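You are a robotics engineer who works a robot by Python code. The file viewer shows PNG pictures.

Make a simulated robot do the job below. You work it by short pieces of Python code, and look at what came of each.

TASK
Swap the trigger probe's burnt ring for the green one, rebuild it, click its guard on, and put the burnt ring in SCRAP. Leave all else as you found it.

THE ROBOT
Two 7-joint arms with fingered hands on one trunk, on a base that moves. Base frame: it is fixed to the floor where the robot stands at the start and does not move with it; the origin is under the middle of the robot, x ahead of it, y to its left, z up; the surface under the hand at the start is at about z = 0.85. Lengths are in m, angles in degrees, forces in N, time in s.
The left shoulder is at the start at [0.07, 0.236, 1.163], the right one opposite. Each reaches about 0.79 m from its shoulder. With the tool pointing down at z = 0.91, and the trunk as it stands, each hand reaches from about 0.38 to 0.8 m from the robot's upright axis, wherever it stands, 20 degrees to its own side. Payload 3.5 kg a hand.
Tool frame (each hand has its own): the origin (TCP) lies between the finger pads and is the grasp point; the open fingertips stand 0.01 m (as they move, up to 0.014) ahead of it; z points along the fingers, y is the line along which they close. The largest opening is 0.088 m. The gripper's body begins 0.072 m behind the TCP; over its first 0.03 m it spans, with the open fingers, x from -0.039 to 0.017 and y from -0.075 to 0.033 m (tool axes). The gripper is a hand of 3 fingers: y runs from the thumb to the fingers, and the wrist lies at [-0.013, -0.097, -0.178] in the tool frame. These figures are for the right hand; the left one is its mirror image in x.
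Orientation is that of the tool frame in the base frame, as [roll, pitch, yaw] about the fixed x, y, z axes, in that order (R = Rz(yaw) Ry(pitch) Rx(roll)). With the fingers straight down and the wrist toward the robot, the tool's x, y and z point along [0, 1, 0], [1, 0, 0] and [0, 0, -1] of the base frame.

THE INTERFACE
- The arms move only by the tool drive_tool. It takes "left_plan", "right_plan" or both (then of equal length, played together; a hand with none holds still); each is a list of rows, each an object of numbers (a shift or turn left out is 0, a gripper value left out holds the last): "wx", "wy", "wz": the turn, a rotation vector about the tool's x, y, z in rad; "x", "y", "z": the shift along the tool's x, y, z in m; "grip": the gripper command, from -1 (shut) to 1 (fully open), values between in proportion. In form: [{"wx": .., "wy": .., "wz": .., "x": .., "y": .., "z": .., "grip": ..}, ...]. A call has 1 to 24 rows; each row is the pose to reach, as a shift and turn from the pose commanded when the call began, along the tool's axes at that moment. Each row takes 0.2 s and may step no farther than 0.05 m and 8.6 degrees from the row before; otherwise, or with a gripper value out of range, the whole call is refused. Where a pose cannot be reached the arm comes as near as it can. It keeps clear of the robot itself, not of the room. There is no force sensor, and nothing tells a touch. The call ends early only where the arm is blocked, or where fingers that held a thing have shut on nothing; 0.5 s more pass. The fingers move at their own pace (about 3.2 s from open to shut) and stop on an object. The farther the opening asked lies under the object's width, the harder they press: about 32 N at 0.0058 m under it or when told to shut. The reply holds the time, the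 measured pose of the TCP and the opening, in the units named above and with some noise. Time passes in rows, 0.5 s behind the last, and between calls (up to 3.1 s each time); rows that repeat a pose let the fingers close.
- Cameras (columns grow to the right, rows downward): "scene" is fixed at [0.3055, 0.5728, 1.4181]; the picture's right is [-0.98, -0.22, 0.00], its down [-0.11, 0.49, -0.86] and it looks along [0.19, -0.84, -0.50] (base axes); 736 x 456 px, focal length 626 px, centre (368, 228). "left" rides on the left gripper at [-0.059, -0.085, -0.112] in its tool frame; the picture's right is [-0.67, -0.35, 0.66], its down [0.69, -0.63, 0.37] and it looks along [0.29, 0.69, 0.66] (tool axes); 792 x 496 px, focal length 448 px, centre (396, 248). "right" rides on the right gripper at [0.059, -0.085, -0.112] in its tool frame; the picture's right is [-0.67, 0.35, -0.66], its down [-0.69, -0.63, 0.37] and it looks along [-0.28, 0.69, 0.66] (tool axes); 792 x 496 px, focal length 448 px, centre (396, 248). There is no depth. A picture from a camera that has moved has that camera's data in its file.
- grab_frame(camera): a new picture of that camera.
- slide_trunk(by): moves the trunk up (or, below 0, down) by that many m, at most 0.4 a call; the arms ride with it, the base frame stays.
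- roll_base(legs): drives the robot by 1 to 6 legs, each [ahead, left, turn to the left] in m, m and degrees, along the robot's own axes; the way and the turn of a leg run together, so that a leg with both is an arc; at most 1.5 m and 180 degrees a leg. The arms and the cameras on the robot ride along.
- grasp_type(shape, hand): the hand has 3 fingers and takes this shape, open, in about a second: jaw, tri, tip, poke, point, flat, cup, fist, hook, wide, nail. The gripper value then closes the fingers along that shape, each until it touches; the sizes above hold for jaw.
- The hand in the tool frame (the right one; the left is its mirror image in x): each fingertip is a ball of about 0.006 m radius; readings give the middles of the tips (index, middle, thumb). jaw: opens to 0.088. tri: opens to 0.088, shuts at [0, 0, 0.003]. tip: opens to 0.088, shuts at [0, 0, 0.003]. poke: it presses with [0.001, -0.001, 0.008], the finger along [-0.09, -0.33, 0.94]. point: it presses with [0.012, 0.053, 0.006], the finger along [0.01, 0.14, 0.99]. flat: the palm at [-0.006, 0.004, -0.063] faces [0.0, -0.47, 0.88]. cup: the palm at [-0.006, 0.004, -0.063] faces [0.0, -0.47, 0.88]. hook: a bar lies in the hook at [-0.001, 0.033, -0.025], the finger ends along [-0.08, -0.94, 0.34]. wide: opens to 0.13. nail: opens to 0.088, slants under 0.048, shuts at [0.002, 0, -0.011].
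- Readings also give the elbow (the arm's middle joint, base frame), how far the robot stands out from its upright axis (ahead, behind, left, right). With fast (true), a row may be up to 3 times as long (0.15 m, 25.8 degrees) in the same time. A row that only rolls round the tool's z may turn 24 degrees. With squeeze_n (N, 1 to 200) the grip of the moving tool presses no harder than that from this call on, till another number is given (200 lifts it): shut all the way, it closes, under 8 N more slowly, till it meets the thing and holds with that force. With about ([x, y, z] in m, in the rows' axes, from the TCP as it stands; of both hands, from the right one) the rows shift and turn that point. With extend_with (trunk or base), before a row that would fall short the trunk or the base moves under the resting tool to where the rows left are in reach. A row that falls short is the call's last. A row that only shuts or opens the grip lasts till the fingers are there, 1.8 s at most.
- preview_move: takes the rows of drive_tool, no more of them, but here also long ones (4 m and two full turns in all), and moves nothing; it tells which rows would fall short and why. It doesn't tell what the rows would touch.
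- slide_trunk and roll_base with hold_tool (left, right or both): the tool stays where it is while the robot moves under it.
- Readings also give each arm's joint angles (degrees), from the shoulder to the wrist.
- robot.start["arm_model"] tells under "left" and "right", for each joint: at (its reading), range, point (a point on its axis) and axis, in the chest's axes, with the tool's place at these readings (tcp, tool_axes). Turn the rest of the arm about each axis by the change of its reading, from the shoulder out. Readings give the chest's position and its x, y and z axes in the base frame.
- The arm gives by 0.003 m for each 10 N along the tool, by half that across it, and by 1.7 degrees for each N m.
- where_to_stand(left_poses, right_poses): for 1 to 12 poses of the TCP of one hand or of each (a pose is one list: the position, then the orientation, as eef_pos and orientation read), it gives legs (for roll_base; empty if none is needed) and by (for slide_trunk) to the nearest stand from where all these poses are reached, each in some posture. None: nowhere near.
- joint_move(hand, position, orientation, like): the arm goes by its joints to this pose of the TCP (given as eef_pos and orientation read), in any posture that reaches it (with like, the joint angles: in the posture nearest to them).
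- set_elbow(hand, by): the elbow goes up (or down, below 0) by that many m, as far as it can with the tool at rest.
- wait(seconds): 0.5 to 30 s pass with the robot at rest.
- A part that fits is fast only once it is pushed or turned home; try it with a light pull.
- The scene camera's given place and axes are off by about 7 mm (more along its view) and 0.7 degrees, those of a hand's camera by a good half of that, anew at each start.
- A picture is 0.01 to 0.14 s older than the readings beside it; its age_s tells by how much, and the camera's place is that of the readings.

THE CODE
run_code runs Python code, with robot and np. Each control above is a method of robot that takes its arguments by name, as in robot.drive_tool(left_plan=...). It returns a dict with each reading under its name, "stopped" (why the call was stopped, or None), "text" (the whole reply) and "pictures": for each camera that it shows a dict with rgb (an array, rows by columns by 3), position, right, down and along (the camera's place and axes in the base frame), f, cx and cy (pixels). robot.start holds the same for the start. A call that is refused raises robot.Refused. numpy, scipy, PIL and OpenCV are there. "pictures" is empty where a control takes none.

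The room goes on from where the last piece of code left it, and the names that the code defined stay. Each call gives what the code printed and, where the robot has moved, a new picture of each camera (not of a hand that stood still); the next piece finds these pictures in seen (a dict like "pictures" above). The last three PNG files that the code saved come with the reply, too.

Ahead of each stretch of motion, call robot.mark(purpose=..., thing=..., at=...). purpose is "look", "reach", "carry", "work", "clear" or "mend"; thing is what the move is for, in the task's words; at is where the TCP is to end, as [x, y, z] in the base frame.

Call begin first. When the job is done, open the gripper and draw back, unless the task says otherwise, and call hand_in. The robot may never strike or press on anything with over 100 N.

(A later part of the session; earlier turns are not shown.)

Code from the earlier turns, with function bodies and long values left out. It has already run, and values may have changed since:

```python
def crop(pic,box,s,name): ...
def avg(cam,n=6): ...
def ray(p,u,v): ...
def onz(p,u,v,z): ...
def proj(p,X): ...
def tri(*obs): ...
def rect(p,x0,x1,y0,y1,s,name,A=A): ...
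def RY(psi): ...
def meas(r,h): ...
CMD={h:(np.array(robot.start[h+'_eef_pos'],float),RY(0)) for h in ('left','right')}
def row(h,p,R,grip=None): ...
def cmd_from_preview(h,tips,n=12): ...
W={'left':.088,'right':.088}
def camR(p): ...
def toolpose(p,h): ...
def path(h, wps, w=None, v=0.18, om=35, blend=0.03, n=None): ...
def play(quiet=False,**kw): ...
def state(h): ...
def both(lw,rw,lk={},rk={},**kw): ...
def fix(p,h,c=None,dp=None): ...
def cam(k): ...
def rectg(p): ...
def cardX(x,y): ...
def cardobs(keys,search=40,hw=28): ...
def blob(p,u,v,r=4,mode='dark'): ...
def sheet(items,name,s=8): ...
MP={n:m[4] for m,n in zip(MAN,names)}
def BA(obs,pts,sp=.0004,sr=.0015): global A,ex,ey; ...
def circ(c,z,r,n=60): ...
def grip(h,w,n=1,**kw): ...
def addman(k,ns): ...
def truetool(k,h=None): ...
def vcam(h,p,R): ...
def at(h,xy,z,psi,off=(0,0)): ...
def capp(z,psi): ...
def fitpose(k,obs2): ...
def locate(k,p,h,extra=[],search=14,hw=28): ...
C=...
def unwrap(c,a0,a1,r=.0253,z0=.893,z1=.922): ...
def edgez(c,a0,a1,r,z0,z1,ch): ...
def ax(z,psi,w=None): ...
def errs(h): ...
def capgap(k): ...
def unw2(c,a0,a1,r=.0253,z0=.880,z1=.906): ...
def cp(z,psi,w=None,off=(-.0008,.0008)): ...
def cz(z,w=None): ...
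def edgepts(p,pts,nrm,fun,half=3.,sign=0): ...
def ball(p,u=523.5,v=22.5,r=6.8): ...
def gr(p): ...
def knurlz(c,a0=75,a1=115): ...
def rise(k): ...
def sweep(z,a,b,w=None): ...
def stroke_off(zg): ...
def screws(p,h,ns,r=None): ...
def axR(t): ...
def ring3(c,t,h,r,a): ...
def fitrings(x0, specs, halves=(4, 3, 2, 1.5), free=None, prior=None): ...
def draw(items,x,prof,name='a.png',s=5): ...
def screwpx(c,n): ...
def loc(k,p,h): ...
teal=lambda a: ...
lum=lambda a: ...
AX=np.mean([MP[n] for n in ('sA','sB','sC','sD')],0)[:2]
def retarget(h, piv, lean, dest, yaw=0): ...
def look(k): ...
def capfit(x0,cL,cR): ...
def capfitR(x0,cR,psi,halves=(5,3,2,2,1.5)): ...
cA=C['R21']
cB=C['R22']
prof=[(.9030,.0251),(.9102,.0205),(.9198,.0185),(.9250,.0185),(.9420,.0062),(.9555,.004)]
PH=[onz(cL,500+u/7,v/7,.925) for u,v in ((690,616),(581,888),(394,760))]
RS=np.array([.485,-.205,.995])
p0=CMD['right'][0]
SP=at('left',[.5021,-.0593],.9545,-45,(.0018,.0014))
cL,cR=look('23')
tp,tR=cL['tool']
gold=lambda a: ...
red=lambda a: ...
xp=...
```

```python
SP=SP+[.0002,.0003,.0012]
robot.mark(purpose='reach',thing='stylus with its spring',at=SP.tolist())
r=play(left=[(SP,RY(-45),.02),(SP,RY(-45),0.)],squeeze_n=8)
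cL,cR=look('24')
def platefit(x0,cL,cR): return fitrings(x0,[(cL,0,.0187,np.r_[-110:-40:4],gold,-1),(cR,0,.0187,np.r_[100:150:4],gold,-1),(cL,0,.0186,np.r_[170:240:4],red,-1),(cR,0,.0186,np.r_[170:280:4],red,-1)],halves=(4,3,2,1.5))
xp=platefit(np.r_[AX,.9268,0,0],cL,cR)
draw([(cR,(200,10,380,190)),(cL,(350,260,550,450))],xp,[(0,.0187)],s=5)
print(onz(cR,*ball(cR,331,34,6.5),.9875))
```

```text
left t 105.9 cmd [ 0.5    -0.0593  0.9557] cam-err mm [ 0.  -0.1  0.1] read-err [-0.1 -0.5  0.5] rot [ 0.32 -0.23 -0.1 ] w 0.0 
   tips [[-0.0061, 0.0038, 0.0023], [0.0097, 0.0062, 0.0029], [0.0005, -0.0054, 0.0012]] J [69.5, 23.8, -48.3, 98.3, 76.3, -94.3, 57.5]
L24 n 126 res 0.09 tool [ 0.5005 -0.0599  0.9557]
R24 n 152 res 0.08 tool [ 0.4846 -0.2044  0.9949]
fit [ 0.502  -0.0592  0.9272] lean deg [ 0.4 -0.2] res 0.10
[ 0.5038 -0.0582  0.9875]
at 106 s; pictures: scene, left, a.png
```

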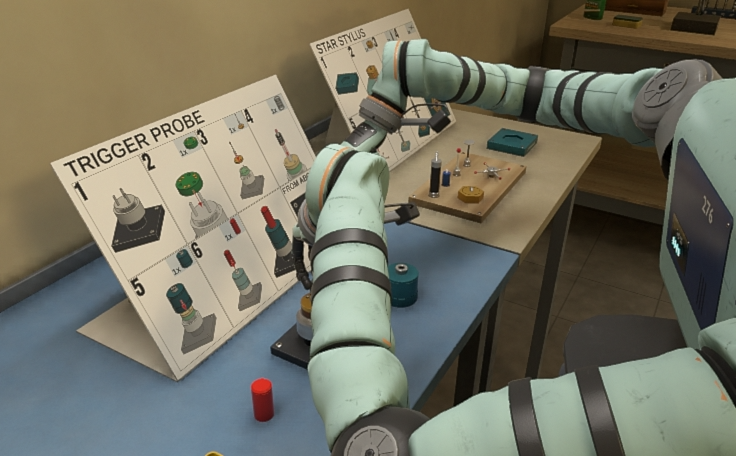

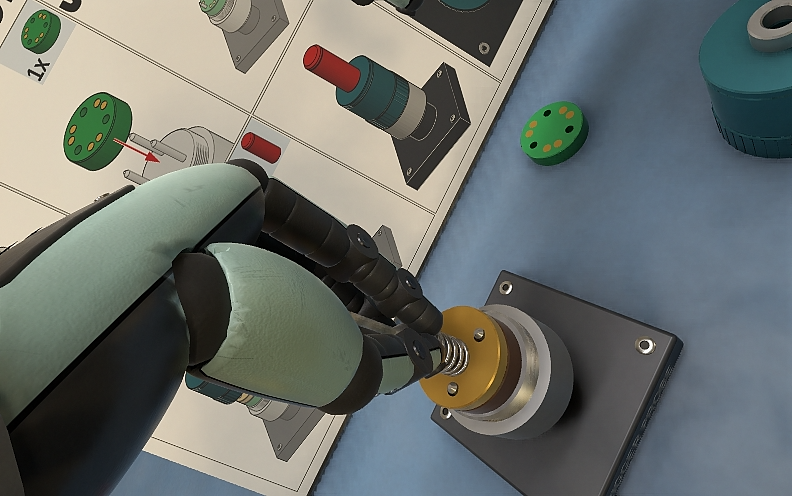

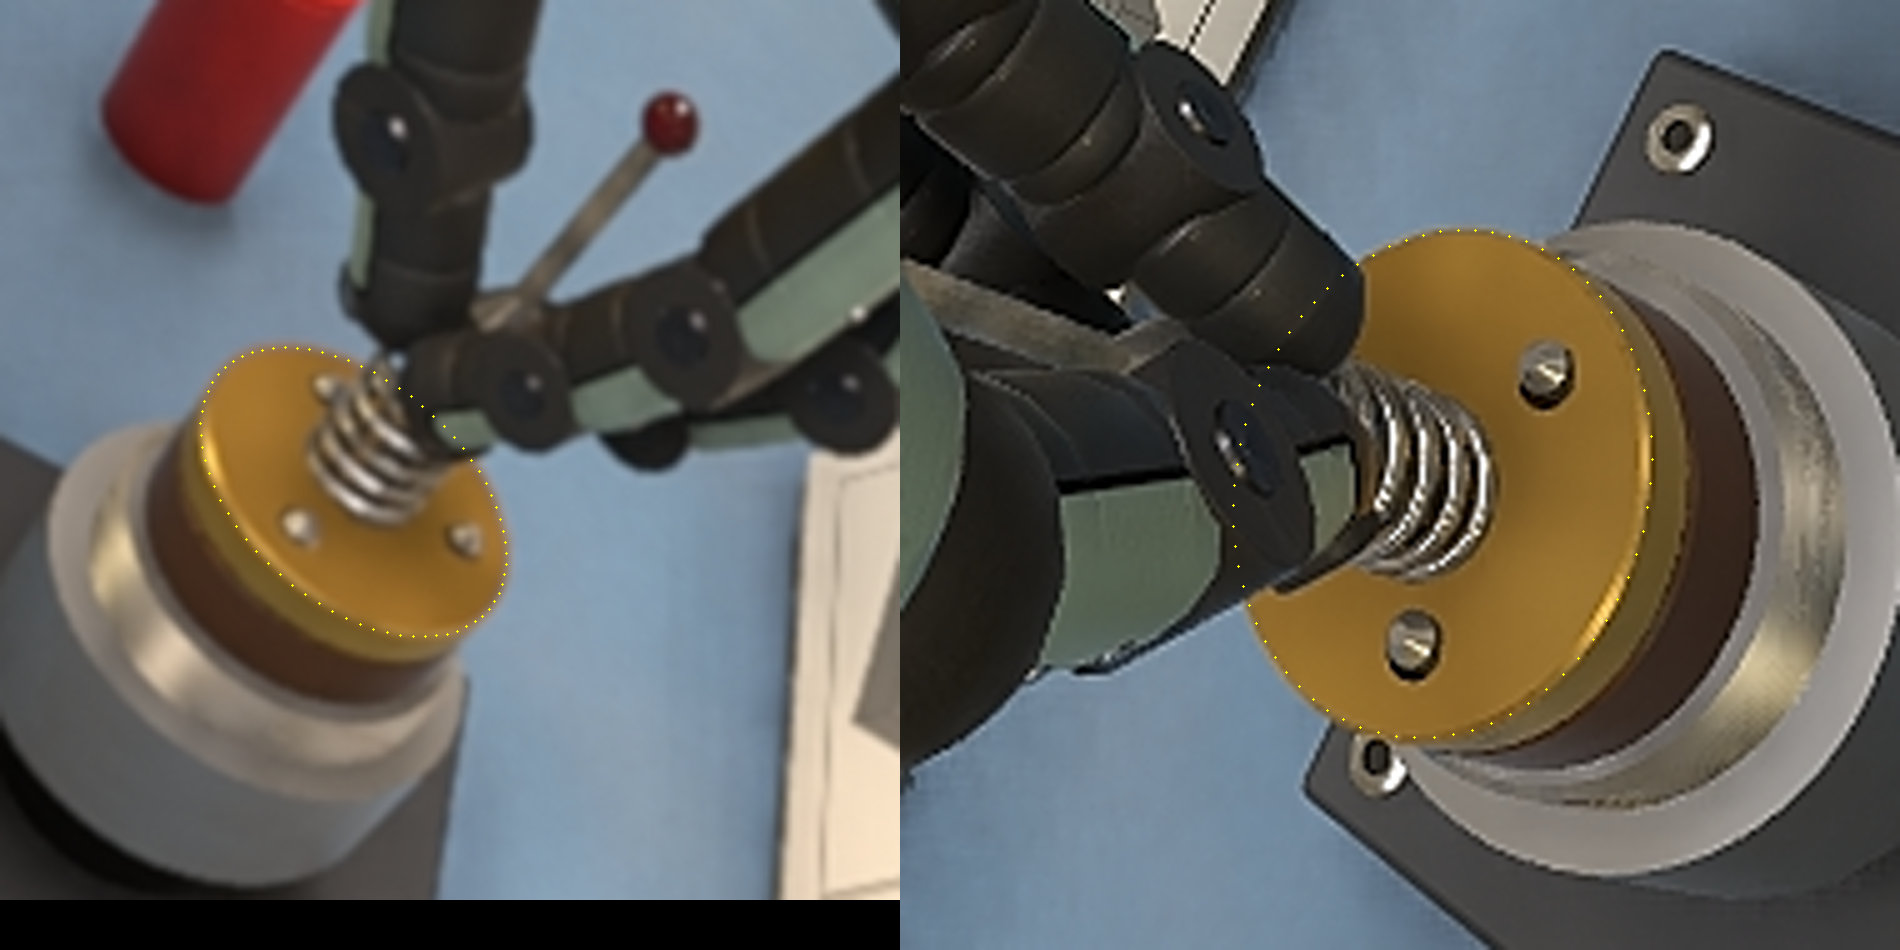

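```python
robot.mark(purpose='carry',thing='stylus with its spring',at=(SP+[0,0,.018]).tolist())
r=play(left=[(SP+[-.0003*min(1,z/.004),0,z],RY(-45),None) for z in (.0015,.004,.007,.010,.014,.018)])
cL,cR=look('25')
xp=platefit(np.r_[AX,.9452,0,0],cL,cR)
draw([(cR,(200,0,380,190)),(cL,(350,260,550,450))],xp,[(0,.0187)],s=5)
```

```text
left t 107.5 cmd [ 0.4997 -0.0593  0.9737] cam-err mm [0.8 0.7 0.4] read-err [-0.1  1.  -0.3] rot [ 0.18 -0.16 -0.13] w 0.0 
   tips [[-0.0048, 0.0043, 0.0023], [0.0084, 0.0058, 0.0027], [0.0001, -0.0048, 0.0026]] J [71.5, 24.4, -47.6, 98.9, 79.0, -96.3, 59.0]
L25 n 137 res 0.11 tool [ 0.4999 -0.0591  0.9733]
R25 n 151 res 0.08 tool [ 0.4847 -0.2043  0.9949]
fit [ 0.5002 -0.0582  0.9449] lean deg [ 4.4 -0.3] res 0.09
at 108 s; pictures: scene, left, a.png
```

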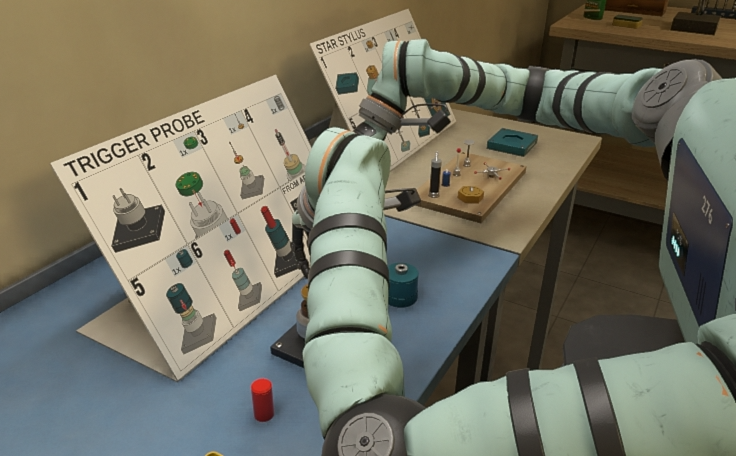

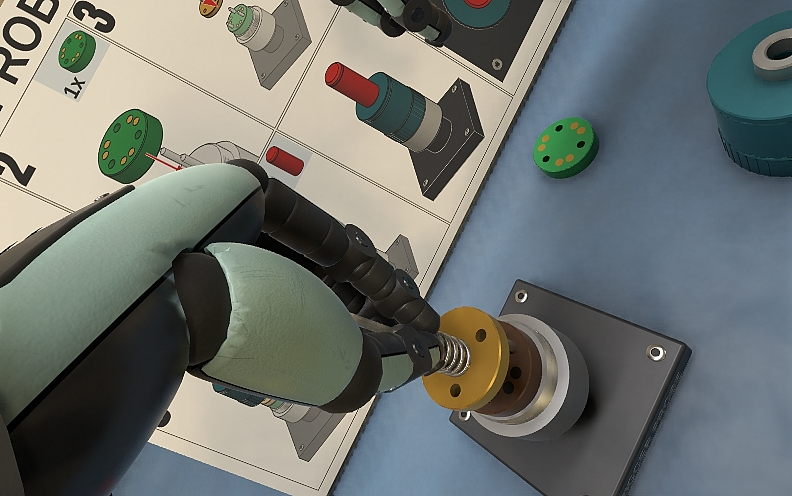

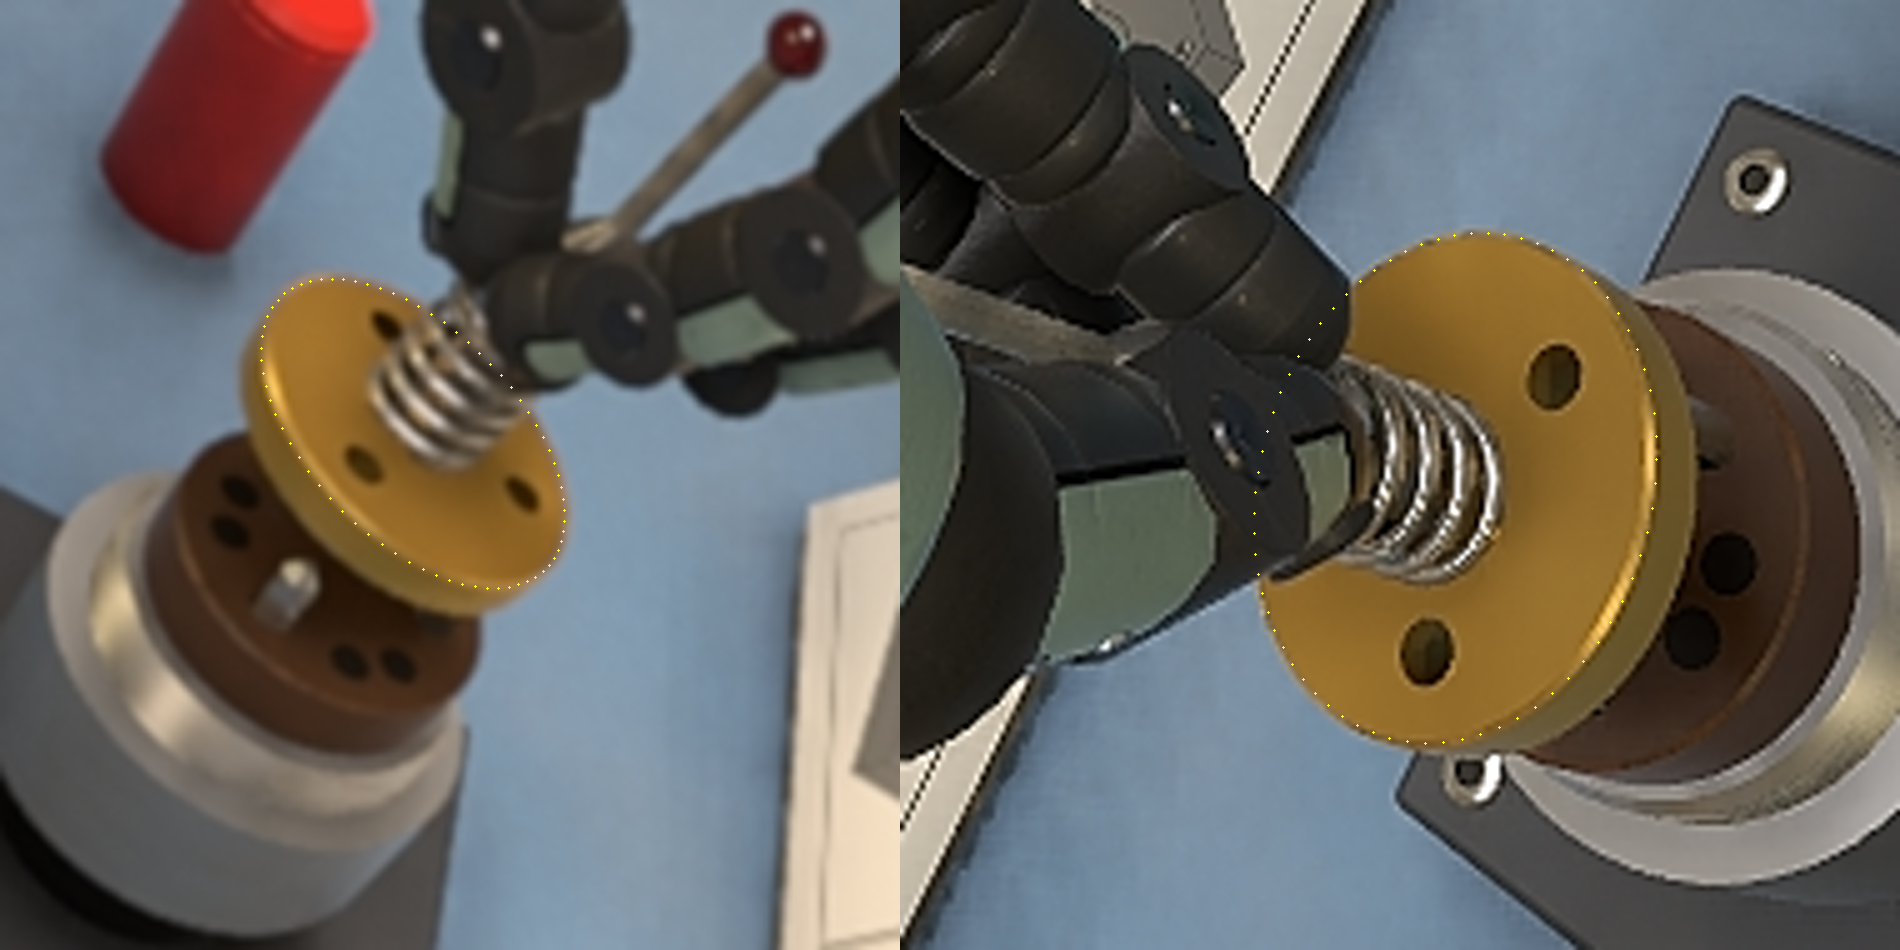

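```python
LS=np.array([.52,.078,.985])
robot.mark(purpose='carry',thing='stylus with its spring',at=LS.tolist())
r=play(left=path('left',[([.502,-.045,.985],-45),(LS,-50)],v=.11,blend=.01))
L26a=avg('left')
BP=at('right',[.5021,-.0594],.9203,25,(-.0018,.0003))
if not r['stopped']:
    robot.mark(purpose='reach',thing='burnt ring',at=BP.tolist())
    r=play(right=path('right',[([*BP[:2],.975],25),(BP,None)],w=.054,v=.13,blend=.025))
cL,cR=look('26')
sheet([(cR,(240,220,480,450),[]),(cL,(470,20,700,200),[])],'a.png',4)
sheet([(p,(400,290,530,420),[]) for p in (C['L25'],L26a,cL)],'b.png',5)
```

```text
left t 109.8 cmd [0.52  0.078 0.985] cam-err mm [ 1.2  0.4 -2. ] read-err [ 0.4  0.3 -0.2] rot [-0.08 -0.05 -0.03] w 0.0 
   tips [[-0.0048, 0.0043, 0.0023], [0.0084, 0.0058, 0.0027], [0.0001, -0.0048, 0.0026]] J [61.4, 42.3, -35.1, 105.1, 92.6, -94.0, 38.5]
right t 112.8 cmd [ 0.5011 -0.0579  0.9203] cam-err mm [-0.5  2.3  0. ] read-err [-0.4 -0.2 -0.6] rot [-0.15  0.08  0.05] w 0.0564 
   tips [[0.0048, 0.0329, 0.0043], [-0.0096, 0.0337, 0.0035], [-0.0004, -0.0328, 0.0037]] J [61.4, 41.5, -51.0, 112.7, 70.8, -94.8, 77.1]
L26 n 112 res 0.09 tool [0.5203 0.0789 0.9846]
R26 n 35 res 0.24 tool [ 0.5001 -0.0572  0.92  ]
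at 113 s; pictures: scene, right, left, a.png, b.png
```

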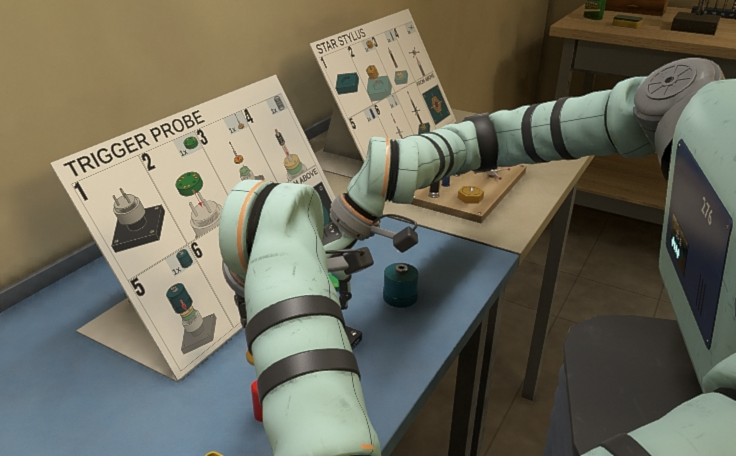

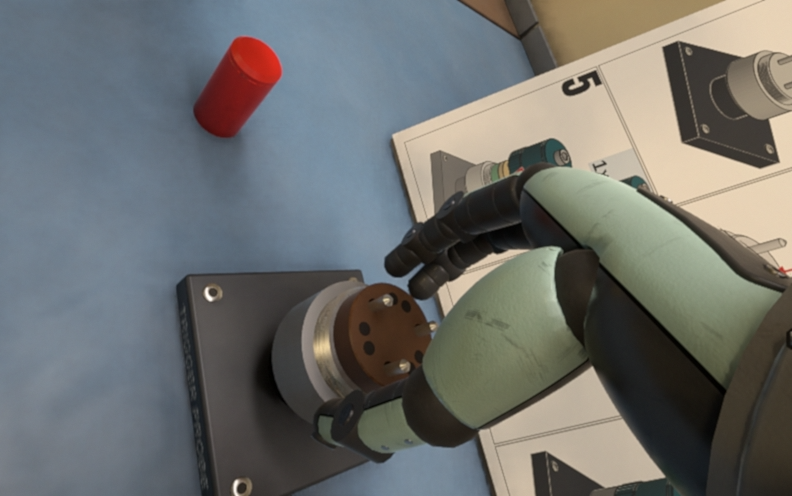

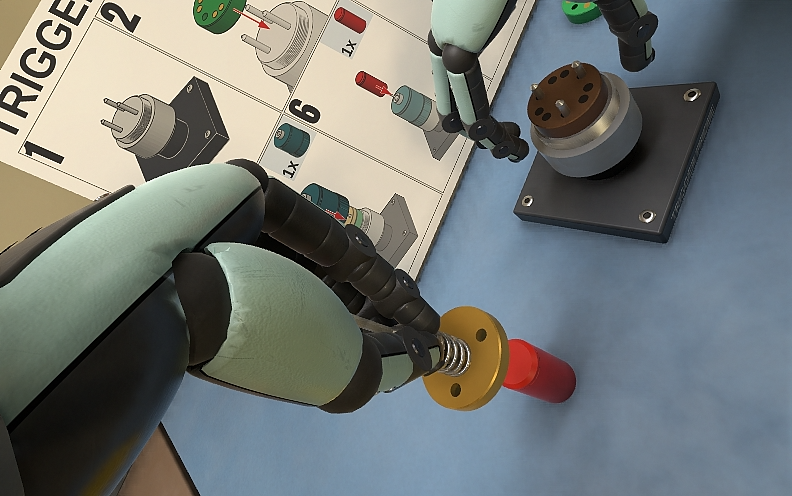

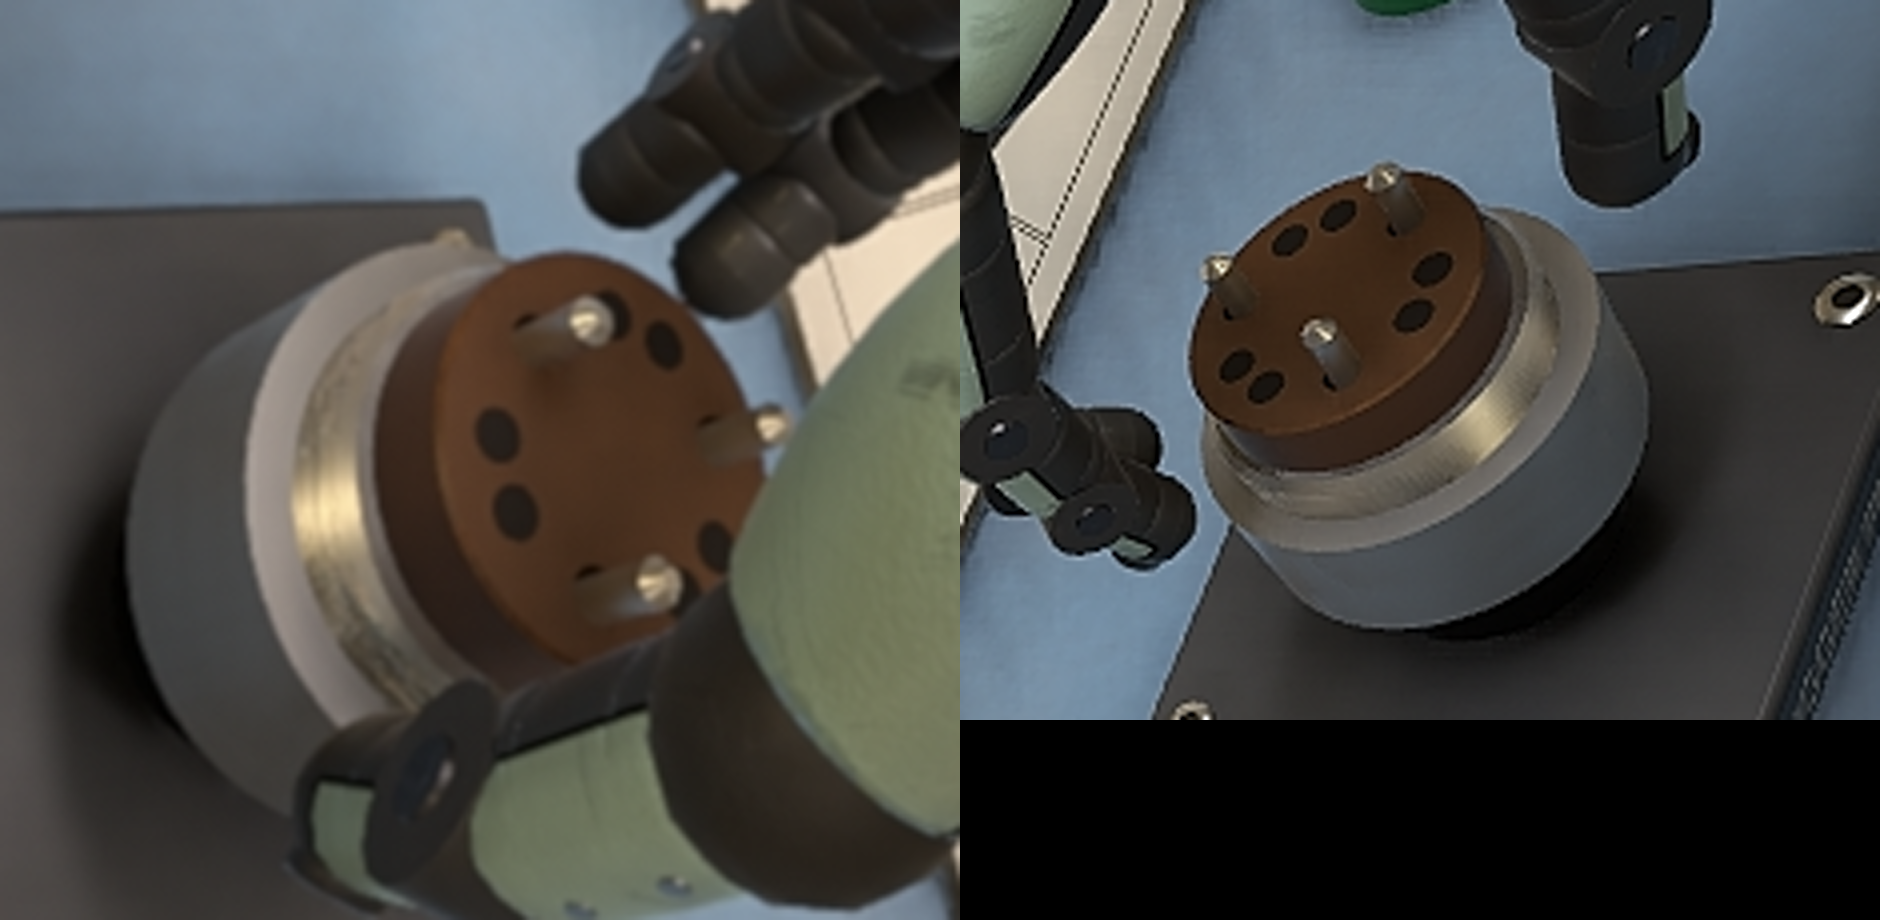

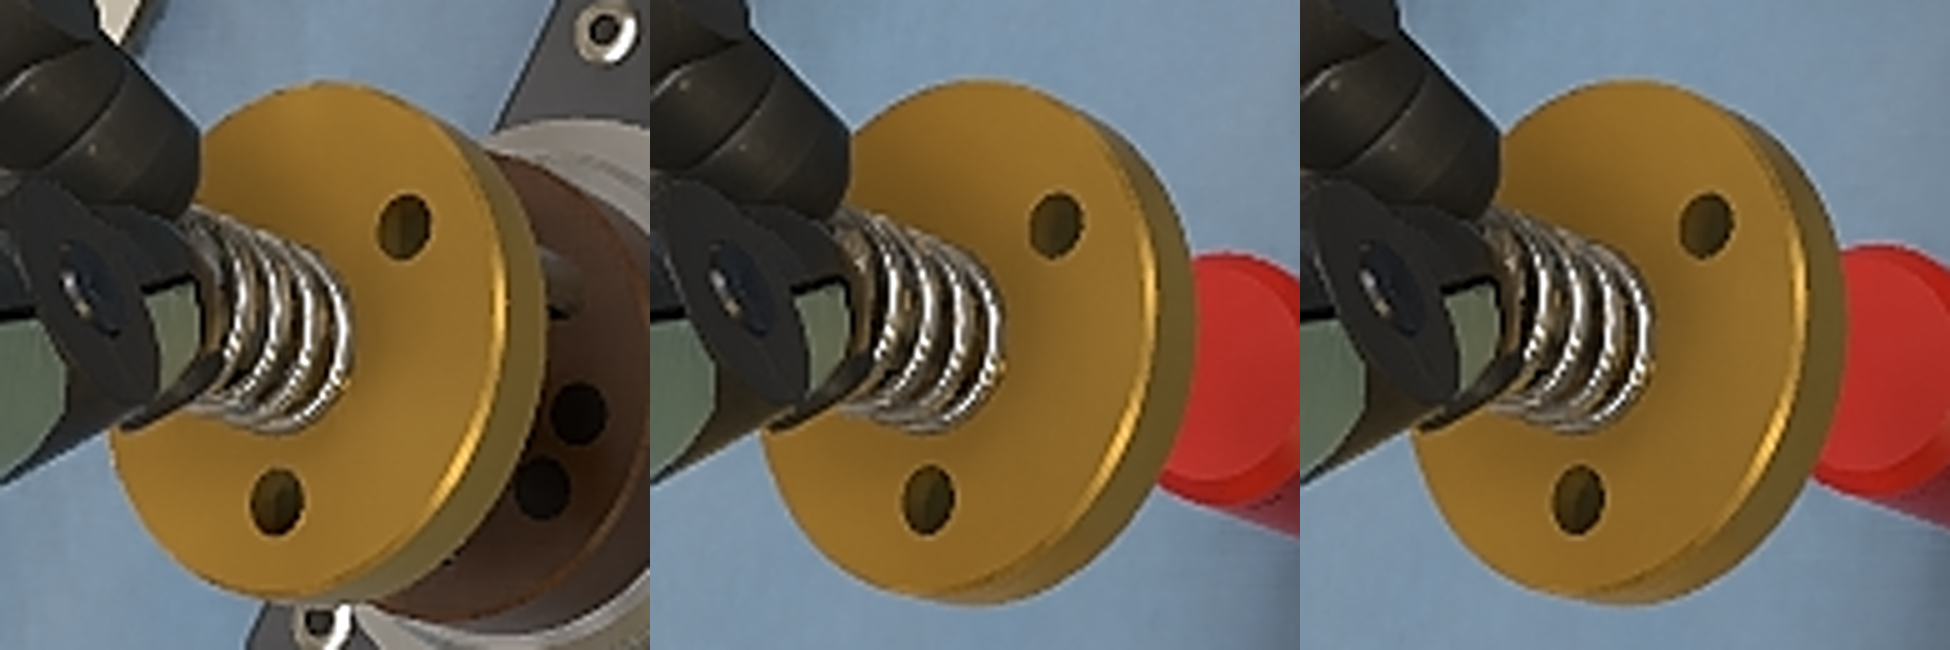

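```python
PT=[]
for a,b in zip(((1383,176),(1319,328),(1216,266)),((661,581),(594,320),(773,425))):
    X,e=tri((cL,470+(a[0]-960)/4,20+a[1]/4),(cR,240+b[0]/4,220+b[1]/4)); PT.append(X); print(X,'%.2f'%(e[0]*1e3))
PT=np.array(PT);PC=PT.mean(0);print(PC,np.degrees(np.arctan2(PT[:,1]-PC[1],PT[:,0]-PC[0])),np.linalg.norm(PT-PC,axis=1))
tp,tR=cR['tool']
for n,a,b in (('index',(1158,513),(630,180)),('middle',(1125,445),(722,268)),('thumb',(1612,160),(368,790)),('pad1',(1432,268),(516,511)),('pad2',(1412,315),(498,435))):
    X,e=tri((cL,470+(a[0]-960)/4,20+a[1]/4),(cR,240+b[0]/4,220+b[1]/4)); print(n,X,'tool',np.round(tR.T@(X-tp)*1e3,1),'%.2f'%(e[0]*1e3))
print('pins centre in tool',tR.T@(PC-tp)*1e3)
```

```text
[ 0.4927 -0.0677  0.9293] 0.20
[ 0.4994 -0.0473  0.9297] 0.07
[ 0.5138 -0.0635  0.929 ] 0.01
[ 0.502  -0.0595  0.9293] [-138.4213  101.9325  -18.8402] [0.0124 0.0125 0.0125]
index [ 0.5268 -0.0384  0.9157] tool [ 5.7 32.1  4.2] 0.12
middle [ 0.5322 -0.0507  0.9164] tool [-7.7 31.8  3.5] 0.01
thumb [ 0.4705 -0.07    0.9153] tool [  0.9 -32.3   4.7] 0.70
pad1 [ 0.4893 -0.0578  0.9218] tool [  4.  -10.1  -1.8] 0.04
pad2 [ 0.4916 -0.0519  0.9215] tool [ 8.4 -5.5 -1.5] 0.01
pins centre in tool [-2.8745  0.6659 -9.3549]
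at 113 s; pictures: none, as the robot has not moved
```

```python
PINA=-18.45; AX=PC[:2].copy()
BP=BP+[.0008,-.0009,.0009]
robot.mark(purpose='reach',thing='burnt ring',at=BP.tolist())
r=play(right=[(BP,RY(25),.048),(BP,RY(25),0.)],squeeze_n=10)
cL,cR=look('27')
robot.mark(purpose='carry',thing='burnt ring',at=(BP+[0,0,.028]).tolist())
r=play(right=[(BP+[0,0,z],RY(25),None) for z in (.002,.005,.009,.013,.018,.023,.028)])
cL,cR=look('28')
sheet([(C['R27'],(240,220,480,450),[]),(C['L27'],(470,0,700,200),[])],'a.png',4)
sheet([(cR,(240,220,480,450),[]),(cL,(470,0,700,200),[])],'b.png',4)
```

```text
right t 114.8 cmd [ 0.5019 -0.0588  0.9212] cam-err mm [-1.4  1.9  1.5] read-err [-1.   0.9  0.5] rot [-0.21  0.04  0.07] w 0.0304 
   tips [[0.0057, 0.0208, 0.0034], [-0.0098, 0.0221, 0.0028], [0.0001, -0.0232, 0.0031]] J [61.5, 41.7, -50.8, 112.7, 71.0, -94.9, 77.0]
L27 n 109 res 0.08 tool [0.5205 0.0791 0.9845]
R27 n 38 res 0.19 tool [ 0.5009 -0.0581  0.9218]
right t 116.6 cmd [ 0.5019 -0.0588  0.9492] cam-err mm [-0.2  0.7 -0.2] read-err [0.4 0.5 0.7] rot [-0.19  0.11 -0.06] w 0.0305 
   tips [[0.0057, 0.0208, 0.0034], [-0.009, 0.0203, 0.0035], [-0.0009, -0.0229, 0.0021]] J [65.0, 42.8, -49.6, 113.5, 76.2, -97.8, 78.7]
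L28 n 127 res 0.10 tool [0.5204 0.0789 0.9844]
R28 n 55 res 0.18 tool [ 0.5015 -0.0588  0.95  ]
at 117 s; pictures: scene, right, a.png, b.png
```

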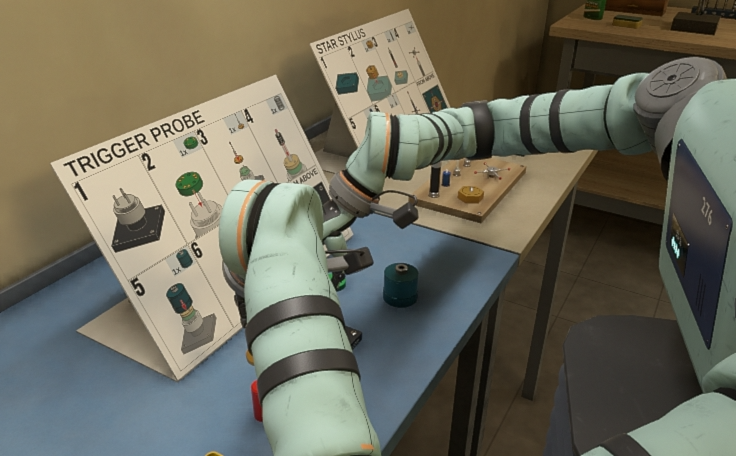

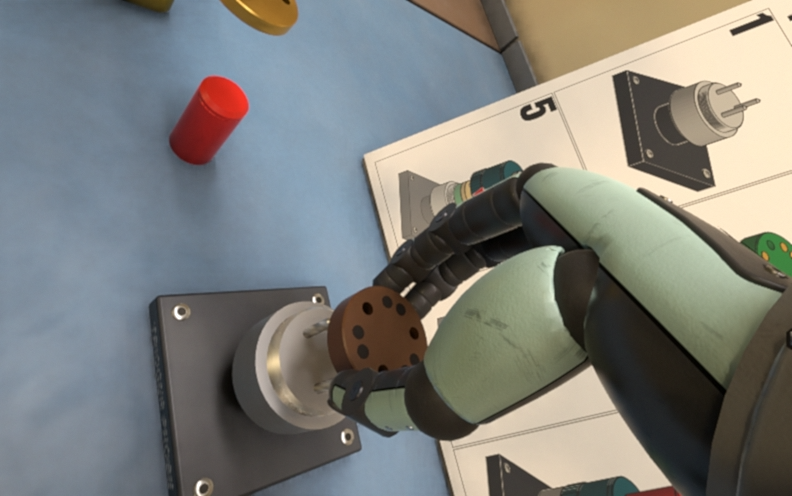

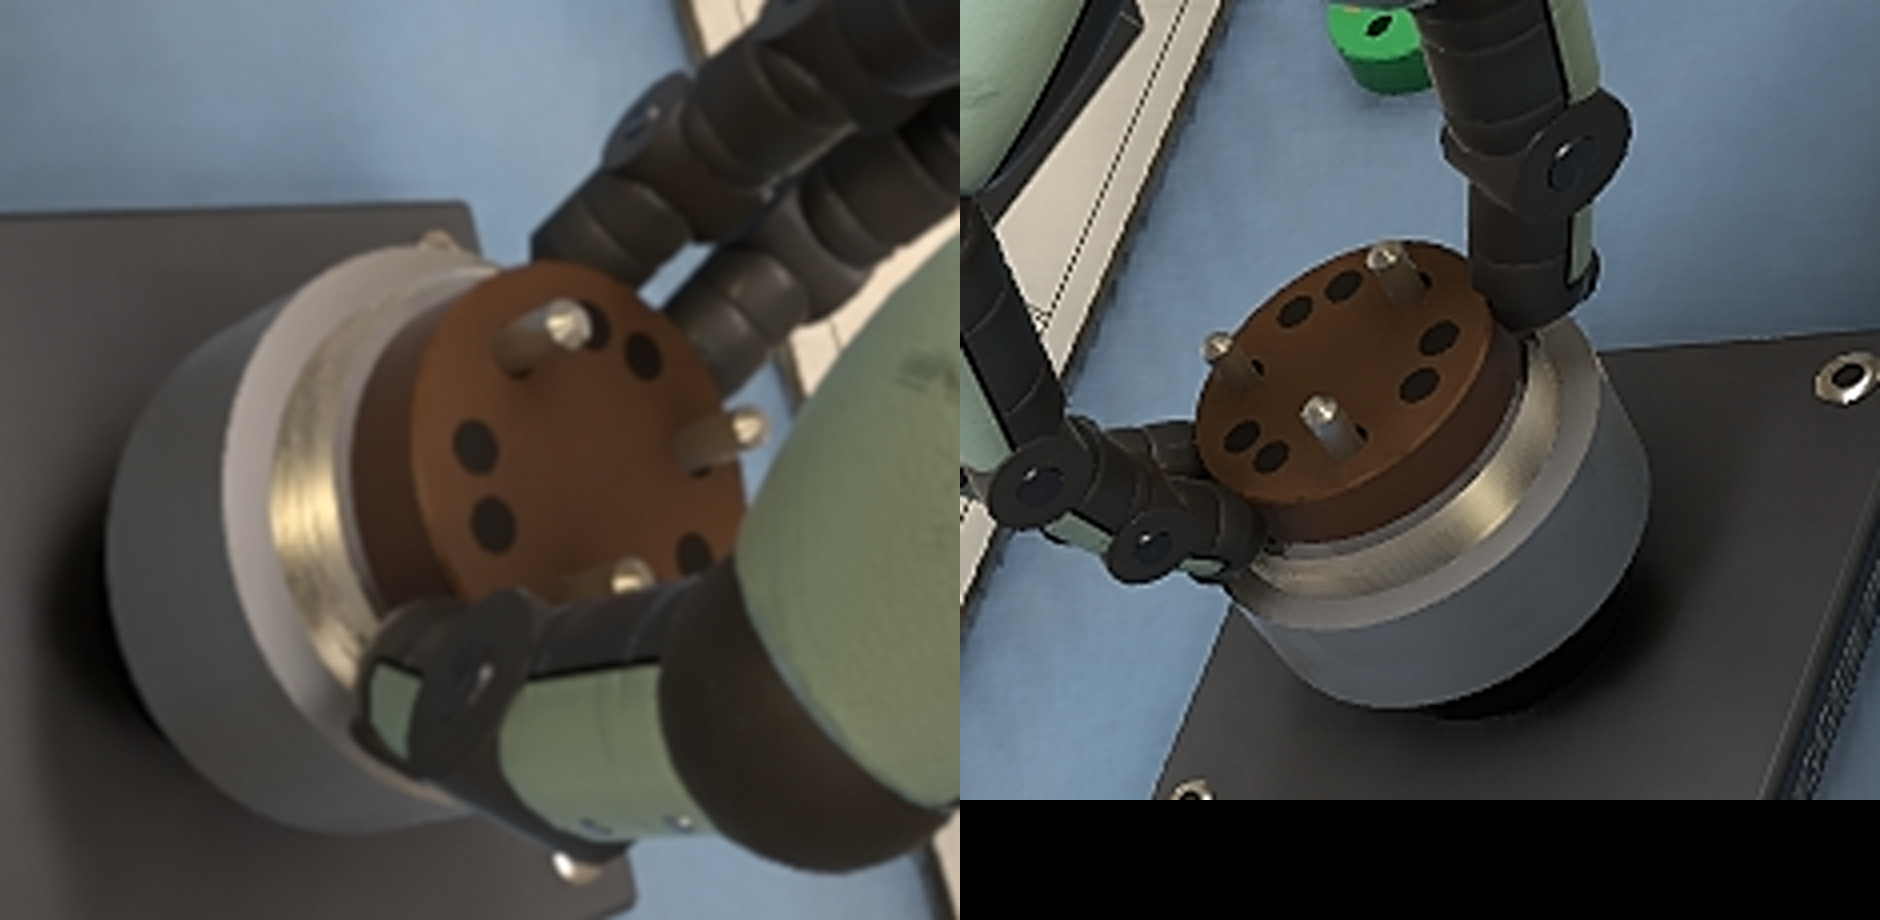

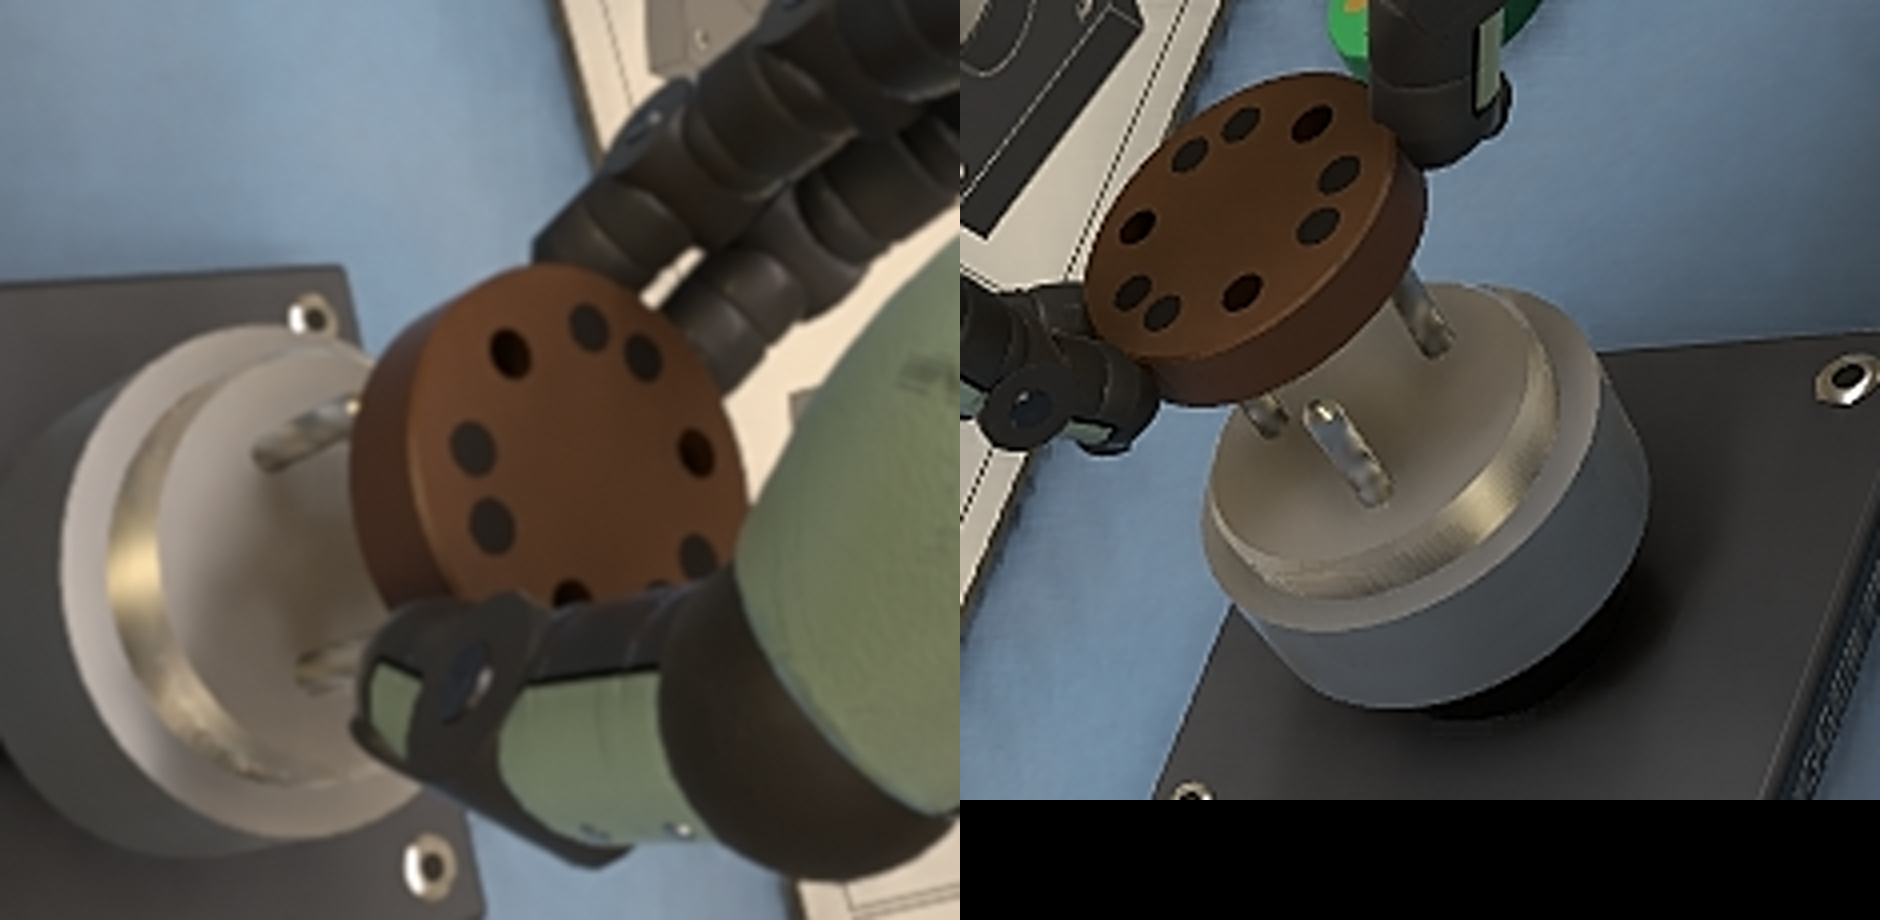

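```python
BT=np.array([.403,-.05,.8604])
print(robot.preview_move(right_plan=[row('right',BT+[0,0,.05],RY(60)),row('right',BT,RY(65))])['text'][:60])
robot.mark(purpose='carry',thing='burnt ring',at=BT.tolist())
pl=path('right',[([.44,-.054,.948],48),(BT+[0,0,.05],63),(BT+[0,0,.007],65)],v=.13,blend=.03)
pl+=[(BT+[0,0,z],RY(65),None) for z in (.003,.001,0)]
r=play(right=pl)
cL,cR=look('29')
crop(cR,(240,220,480,450),4,'a.png')
```

```text
every row is in reach
right fingertips at the last pose, as 
right t 119.5 cmd [ 0.403  -0.05    0.8604] cam-err mm [-1.7  0.   0.3] read-err [-1.1 -0.6  0.4] rot [ 0.15  0.07 -0.3 ] w 0.031 
   tips [[0.0044, 0.0193, 0.0043], [-0.009, 0.0203, 0.0035], [-0.0002, -0.0231, 0.0023]] J [46.7, 44.8, -49.6, 121.2, 76.7, -76.9, 29.9]
L29 n 150 res 0.10 tool [0.5203 0.0787 0.9845]
R29 n 1 res 0.00 tool [ 0.4015 -0.0502  0.8609]
at 120 s; pictures: scene, right, a.png
```

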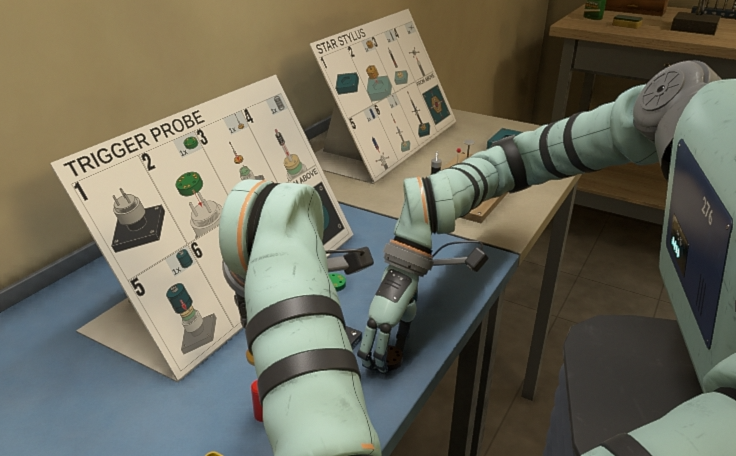

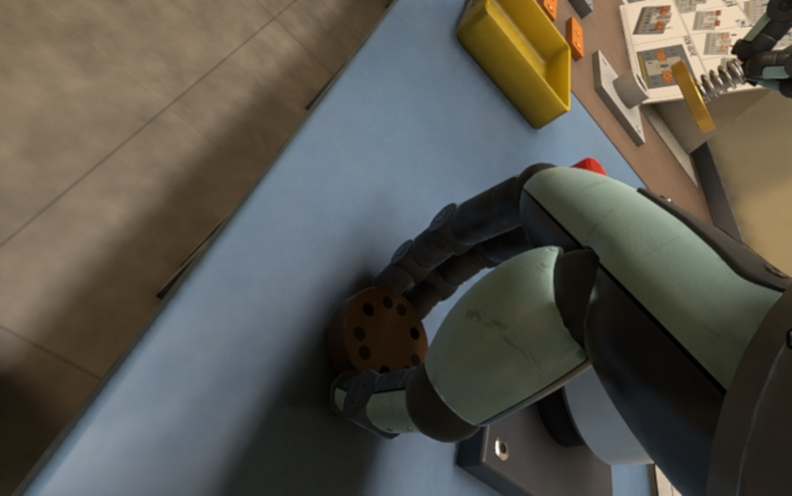

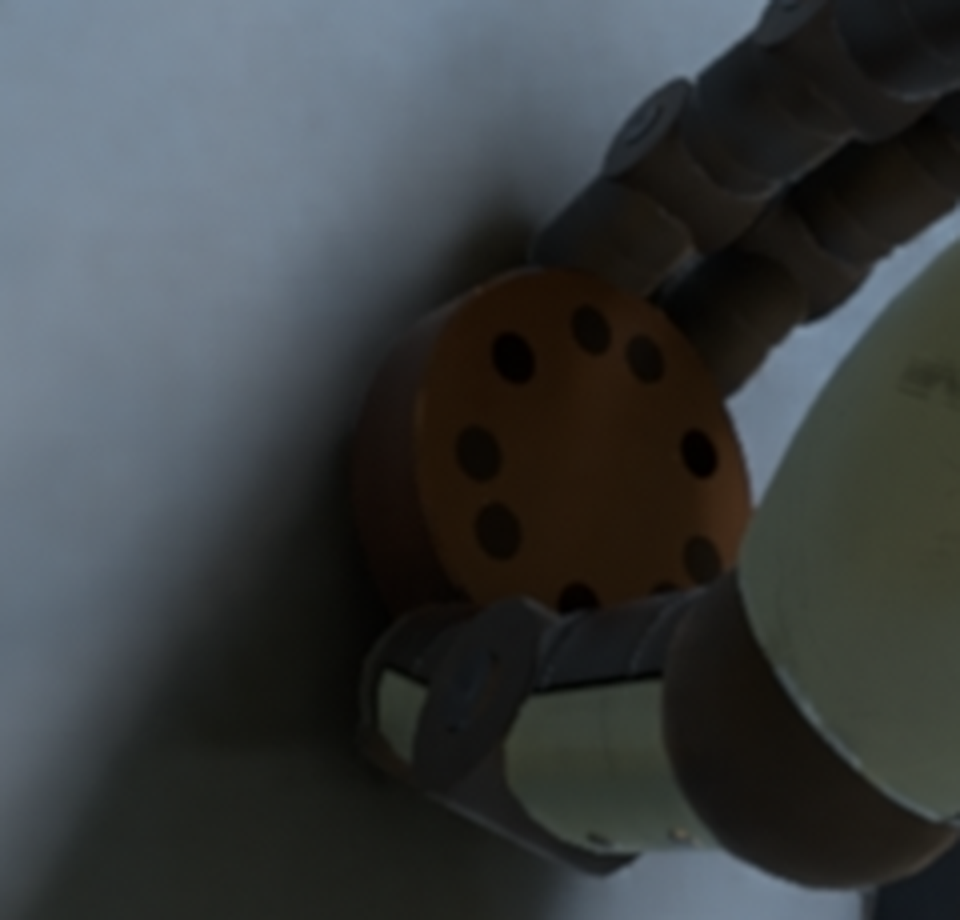

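```python
HG=np.array([MP[n] for n in ('h0','h1','h2')]);GR=HG.mean(0)
ga=np.degrees(np.angle(np.mean(np.exp(3j*np.arctan2(HG[:,1]-GR[1],HG[:,0]-GR[0])))))/3; print(GR,ga)
PSIG=25+(ga-PINA); NP_=at('right',GR[:2],.8612,PSIG,(-.0017,.0002)); print(PSIG,NP_)
robot.mark(purpose='reach',thing='green ring',at=NP_.tolist())
W['right']=.054
r=play(right=[(*CMD['right'],.054)]+path('right',[(BT+[0,0,.03],None),([.41,-.07,.955],68),([*NP_[:2],.955],PSIG),(NP_,None)],v=.15,blend=.035))
cR=loc('R30',avg('right'),'right')
def holes(c,z,cen,ang,idx=(0,1,2),rr=.01245,lean=(0,0)):
    out=[]
    for i in idx:
        X=ring3([*cen[:2],z],lean,0,rr,[ang+120*i])[0]; u,v=proj(c,X); d=np.linalg.norm(X-c['position'])
        out.append(blob(c,u,v,r=max(5,.0036*448/d)))
    return np.array(out)
hs=holes(cR,.8596,GR,ga); print([onz(cR,*h,.8596) for h in hs])
print('ring in tool',cR['tool'][1].T@(GR-cR['tool'][0])*1e3)
sheet([(cR,(240,220,480,450),list(hs)+[proj(cR,circ(GR,.8596,.0187))])],'a.png',4)
```

```text
[ 0.5161 -0.2043  0.8596] 44.96715304920854
88.41715304920854 [ 0.5144 -0.2044  0.8612]
right t 124.1 cmd [ 0.5144 -0.2044  0.8612] cam-err mm [0.1 0.7 0.2] read-err [-0.6  0.8 -0.7] rot [0.14 0.27 0.17] w 0.0537 
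   tips [[0.0045, 0.0323, 0.0037], [-0.0098, 0.0318, 0.0029], [0.0, -0.0339, 0.0033]] J [49.6, 50.7, -36.2, 84.2, 121.7, -89.8, -33.3]
R30 n 6 res 0.10 tool [ 0.5144 -0.2039  0.861 ]
[array([ 0.5249, -0.1954,  0.8596]), array([ 0.5043, -0.2011,  0.8596]), array([ 0.5195, -0.2163,  0.8596])]
ring in tool [-1.7147 -0.332   1.4292]
at 124 s; pictures: scene, right, a.png
```

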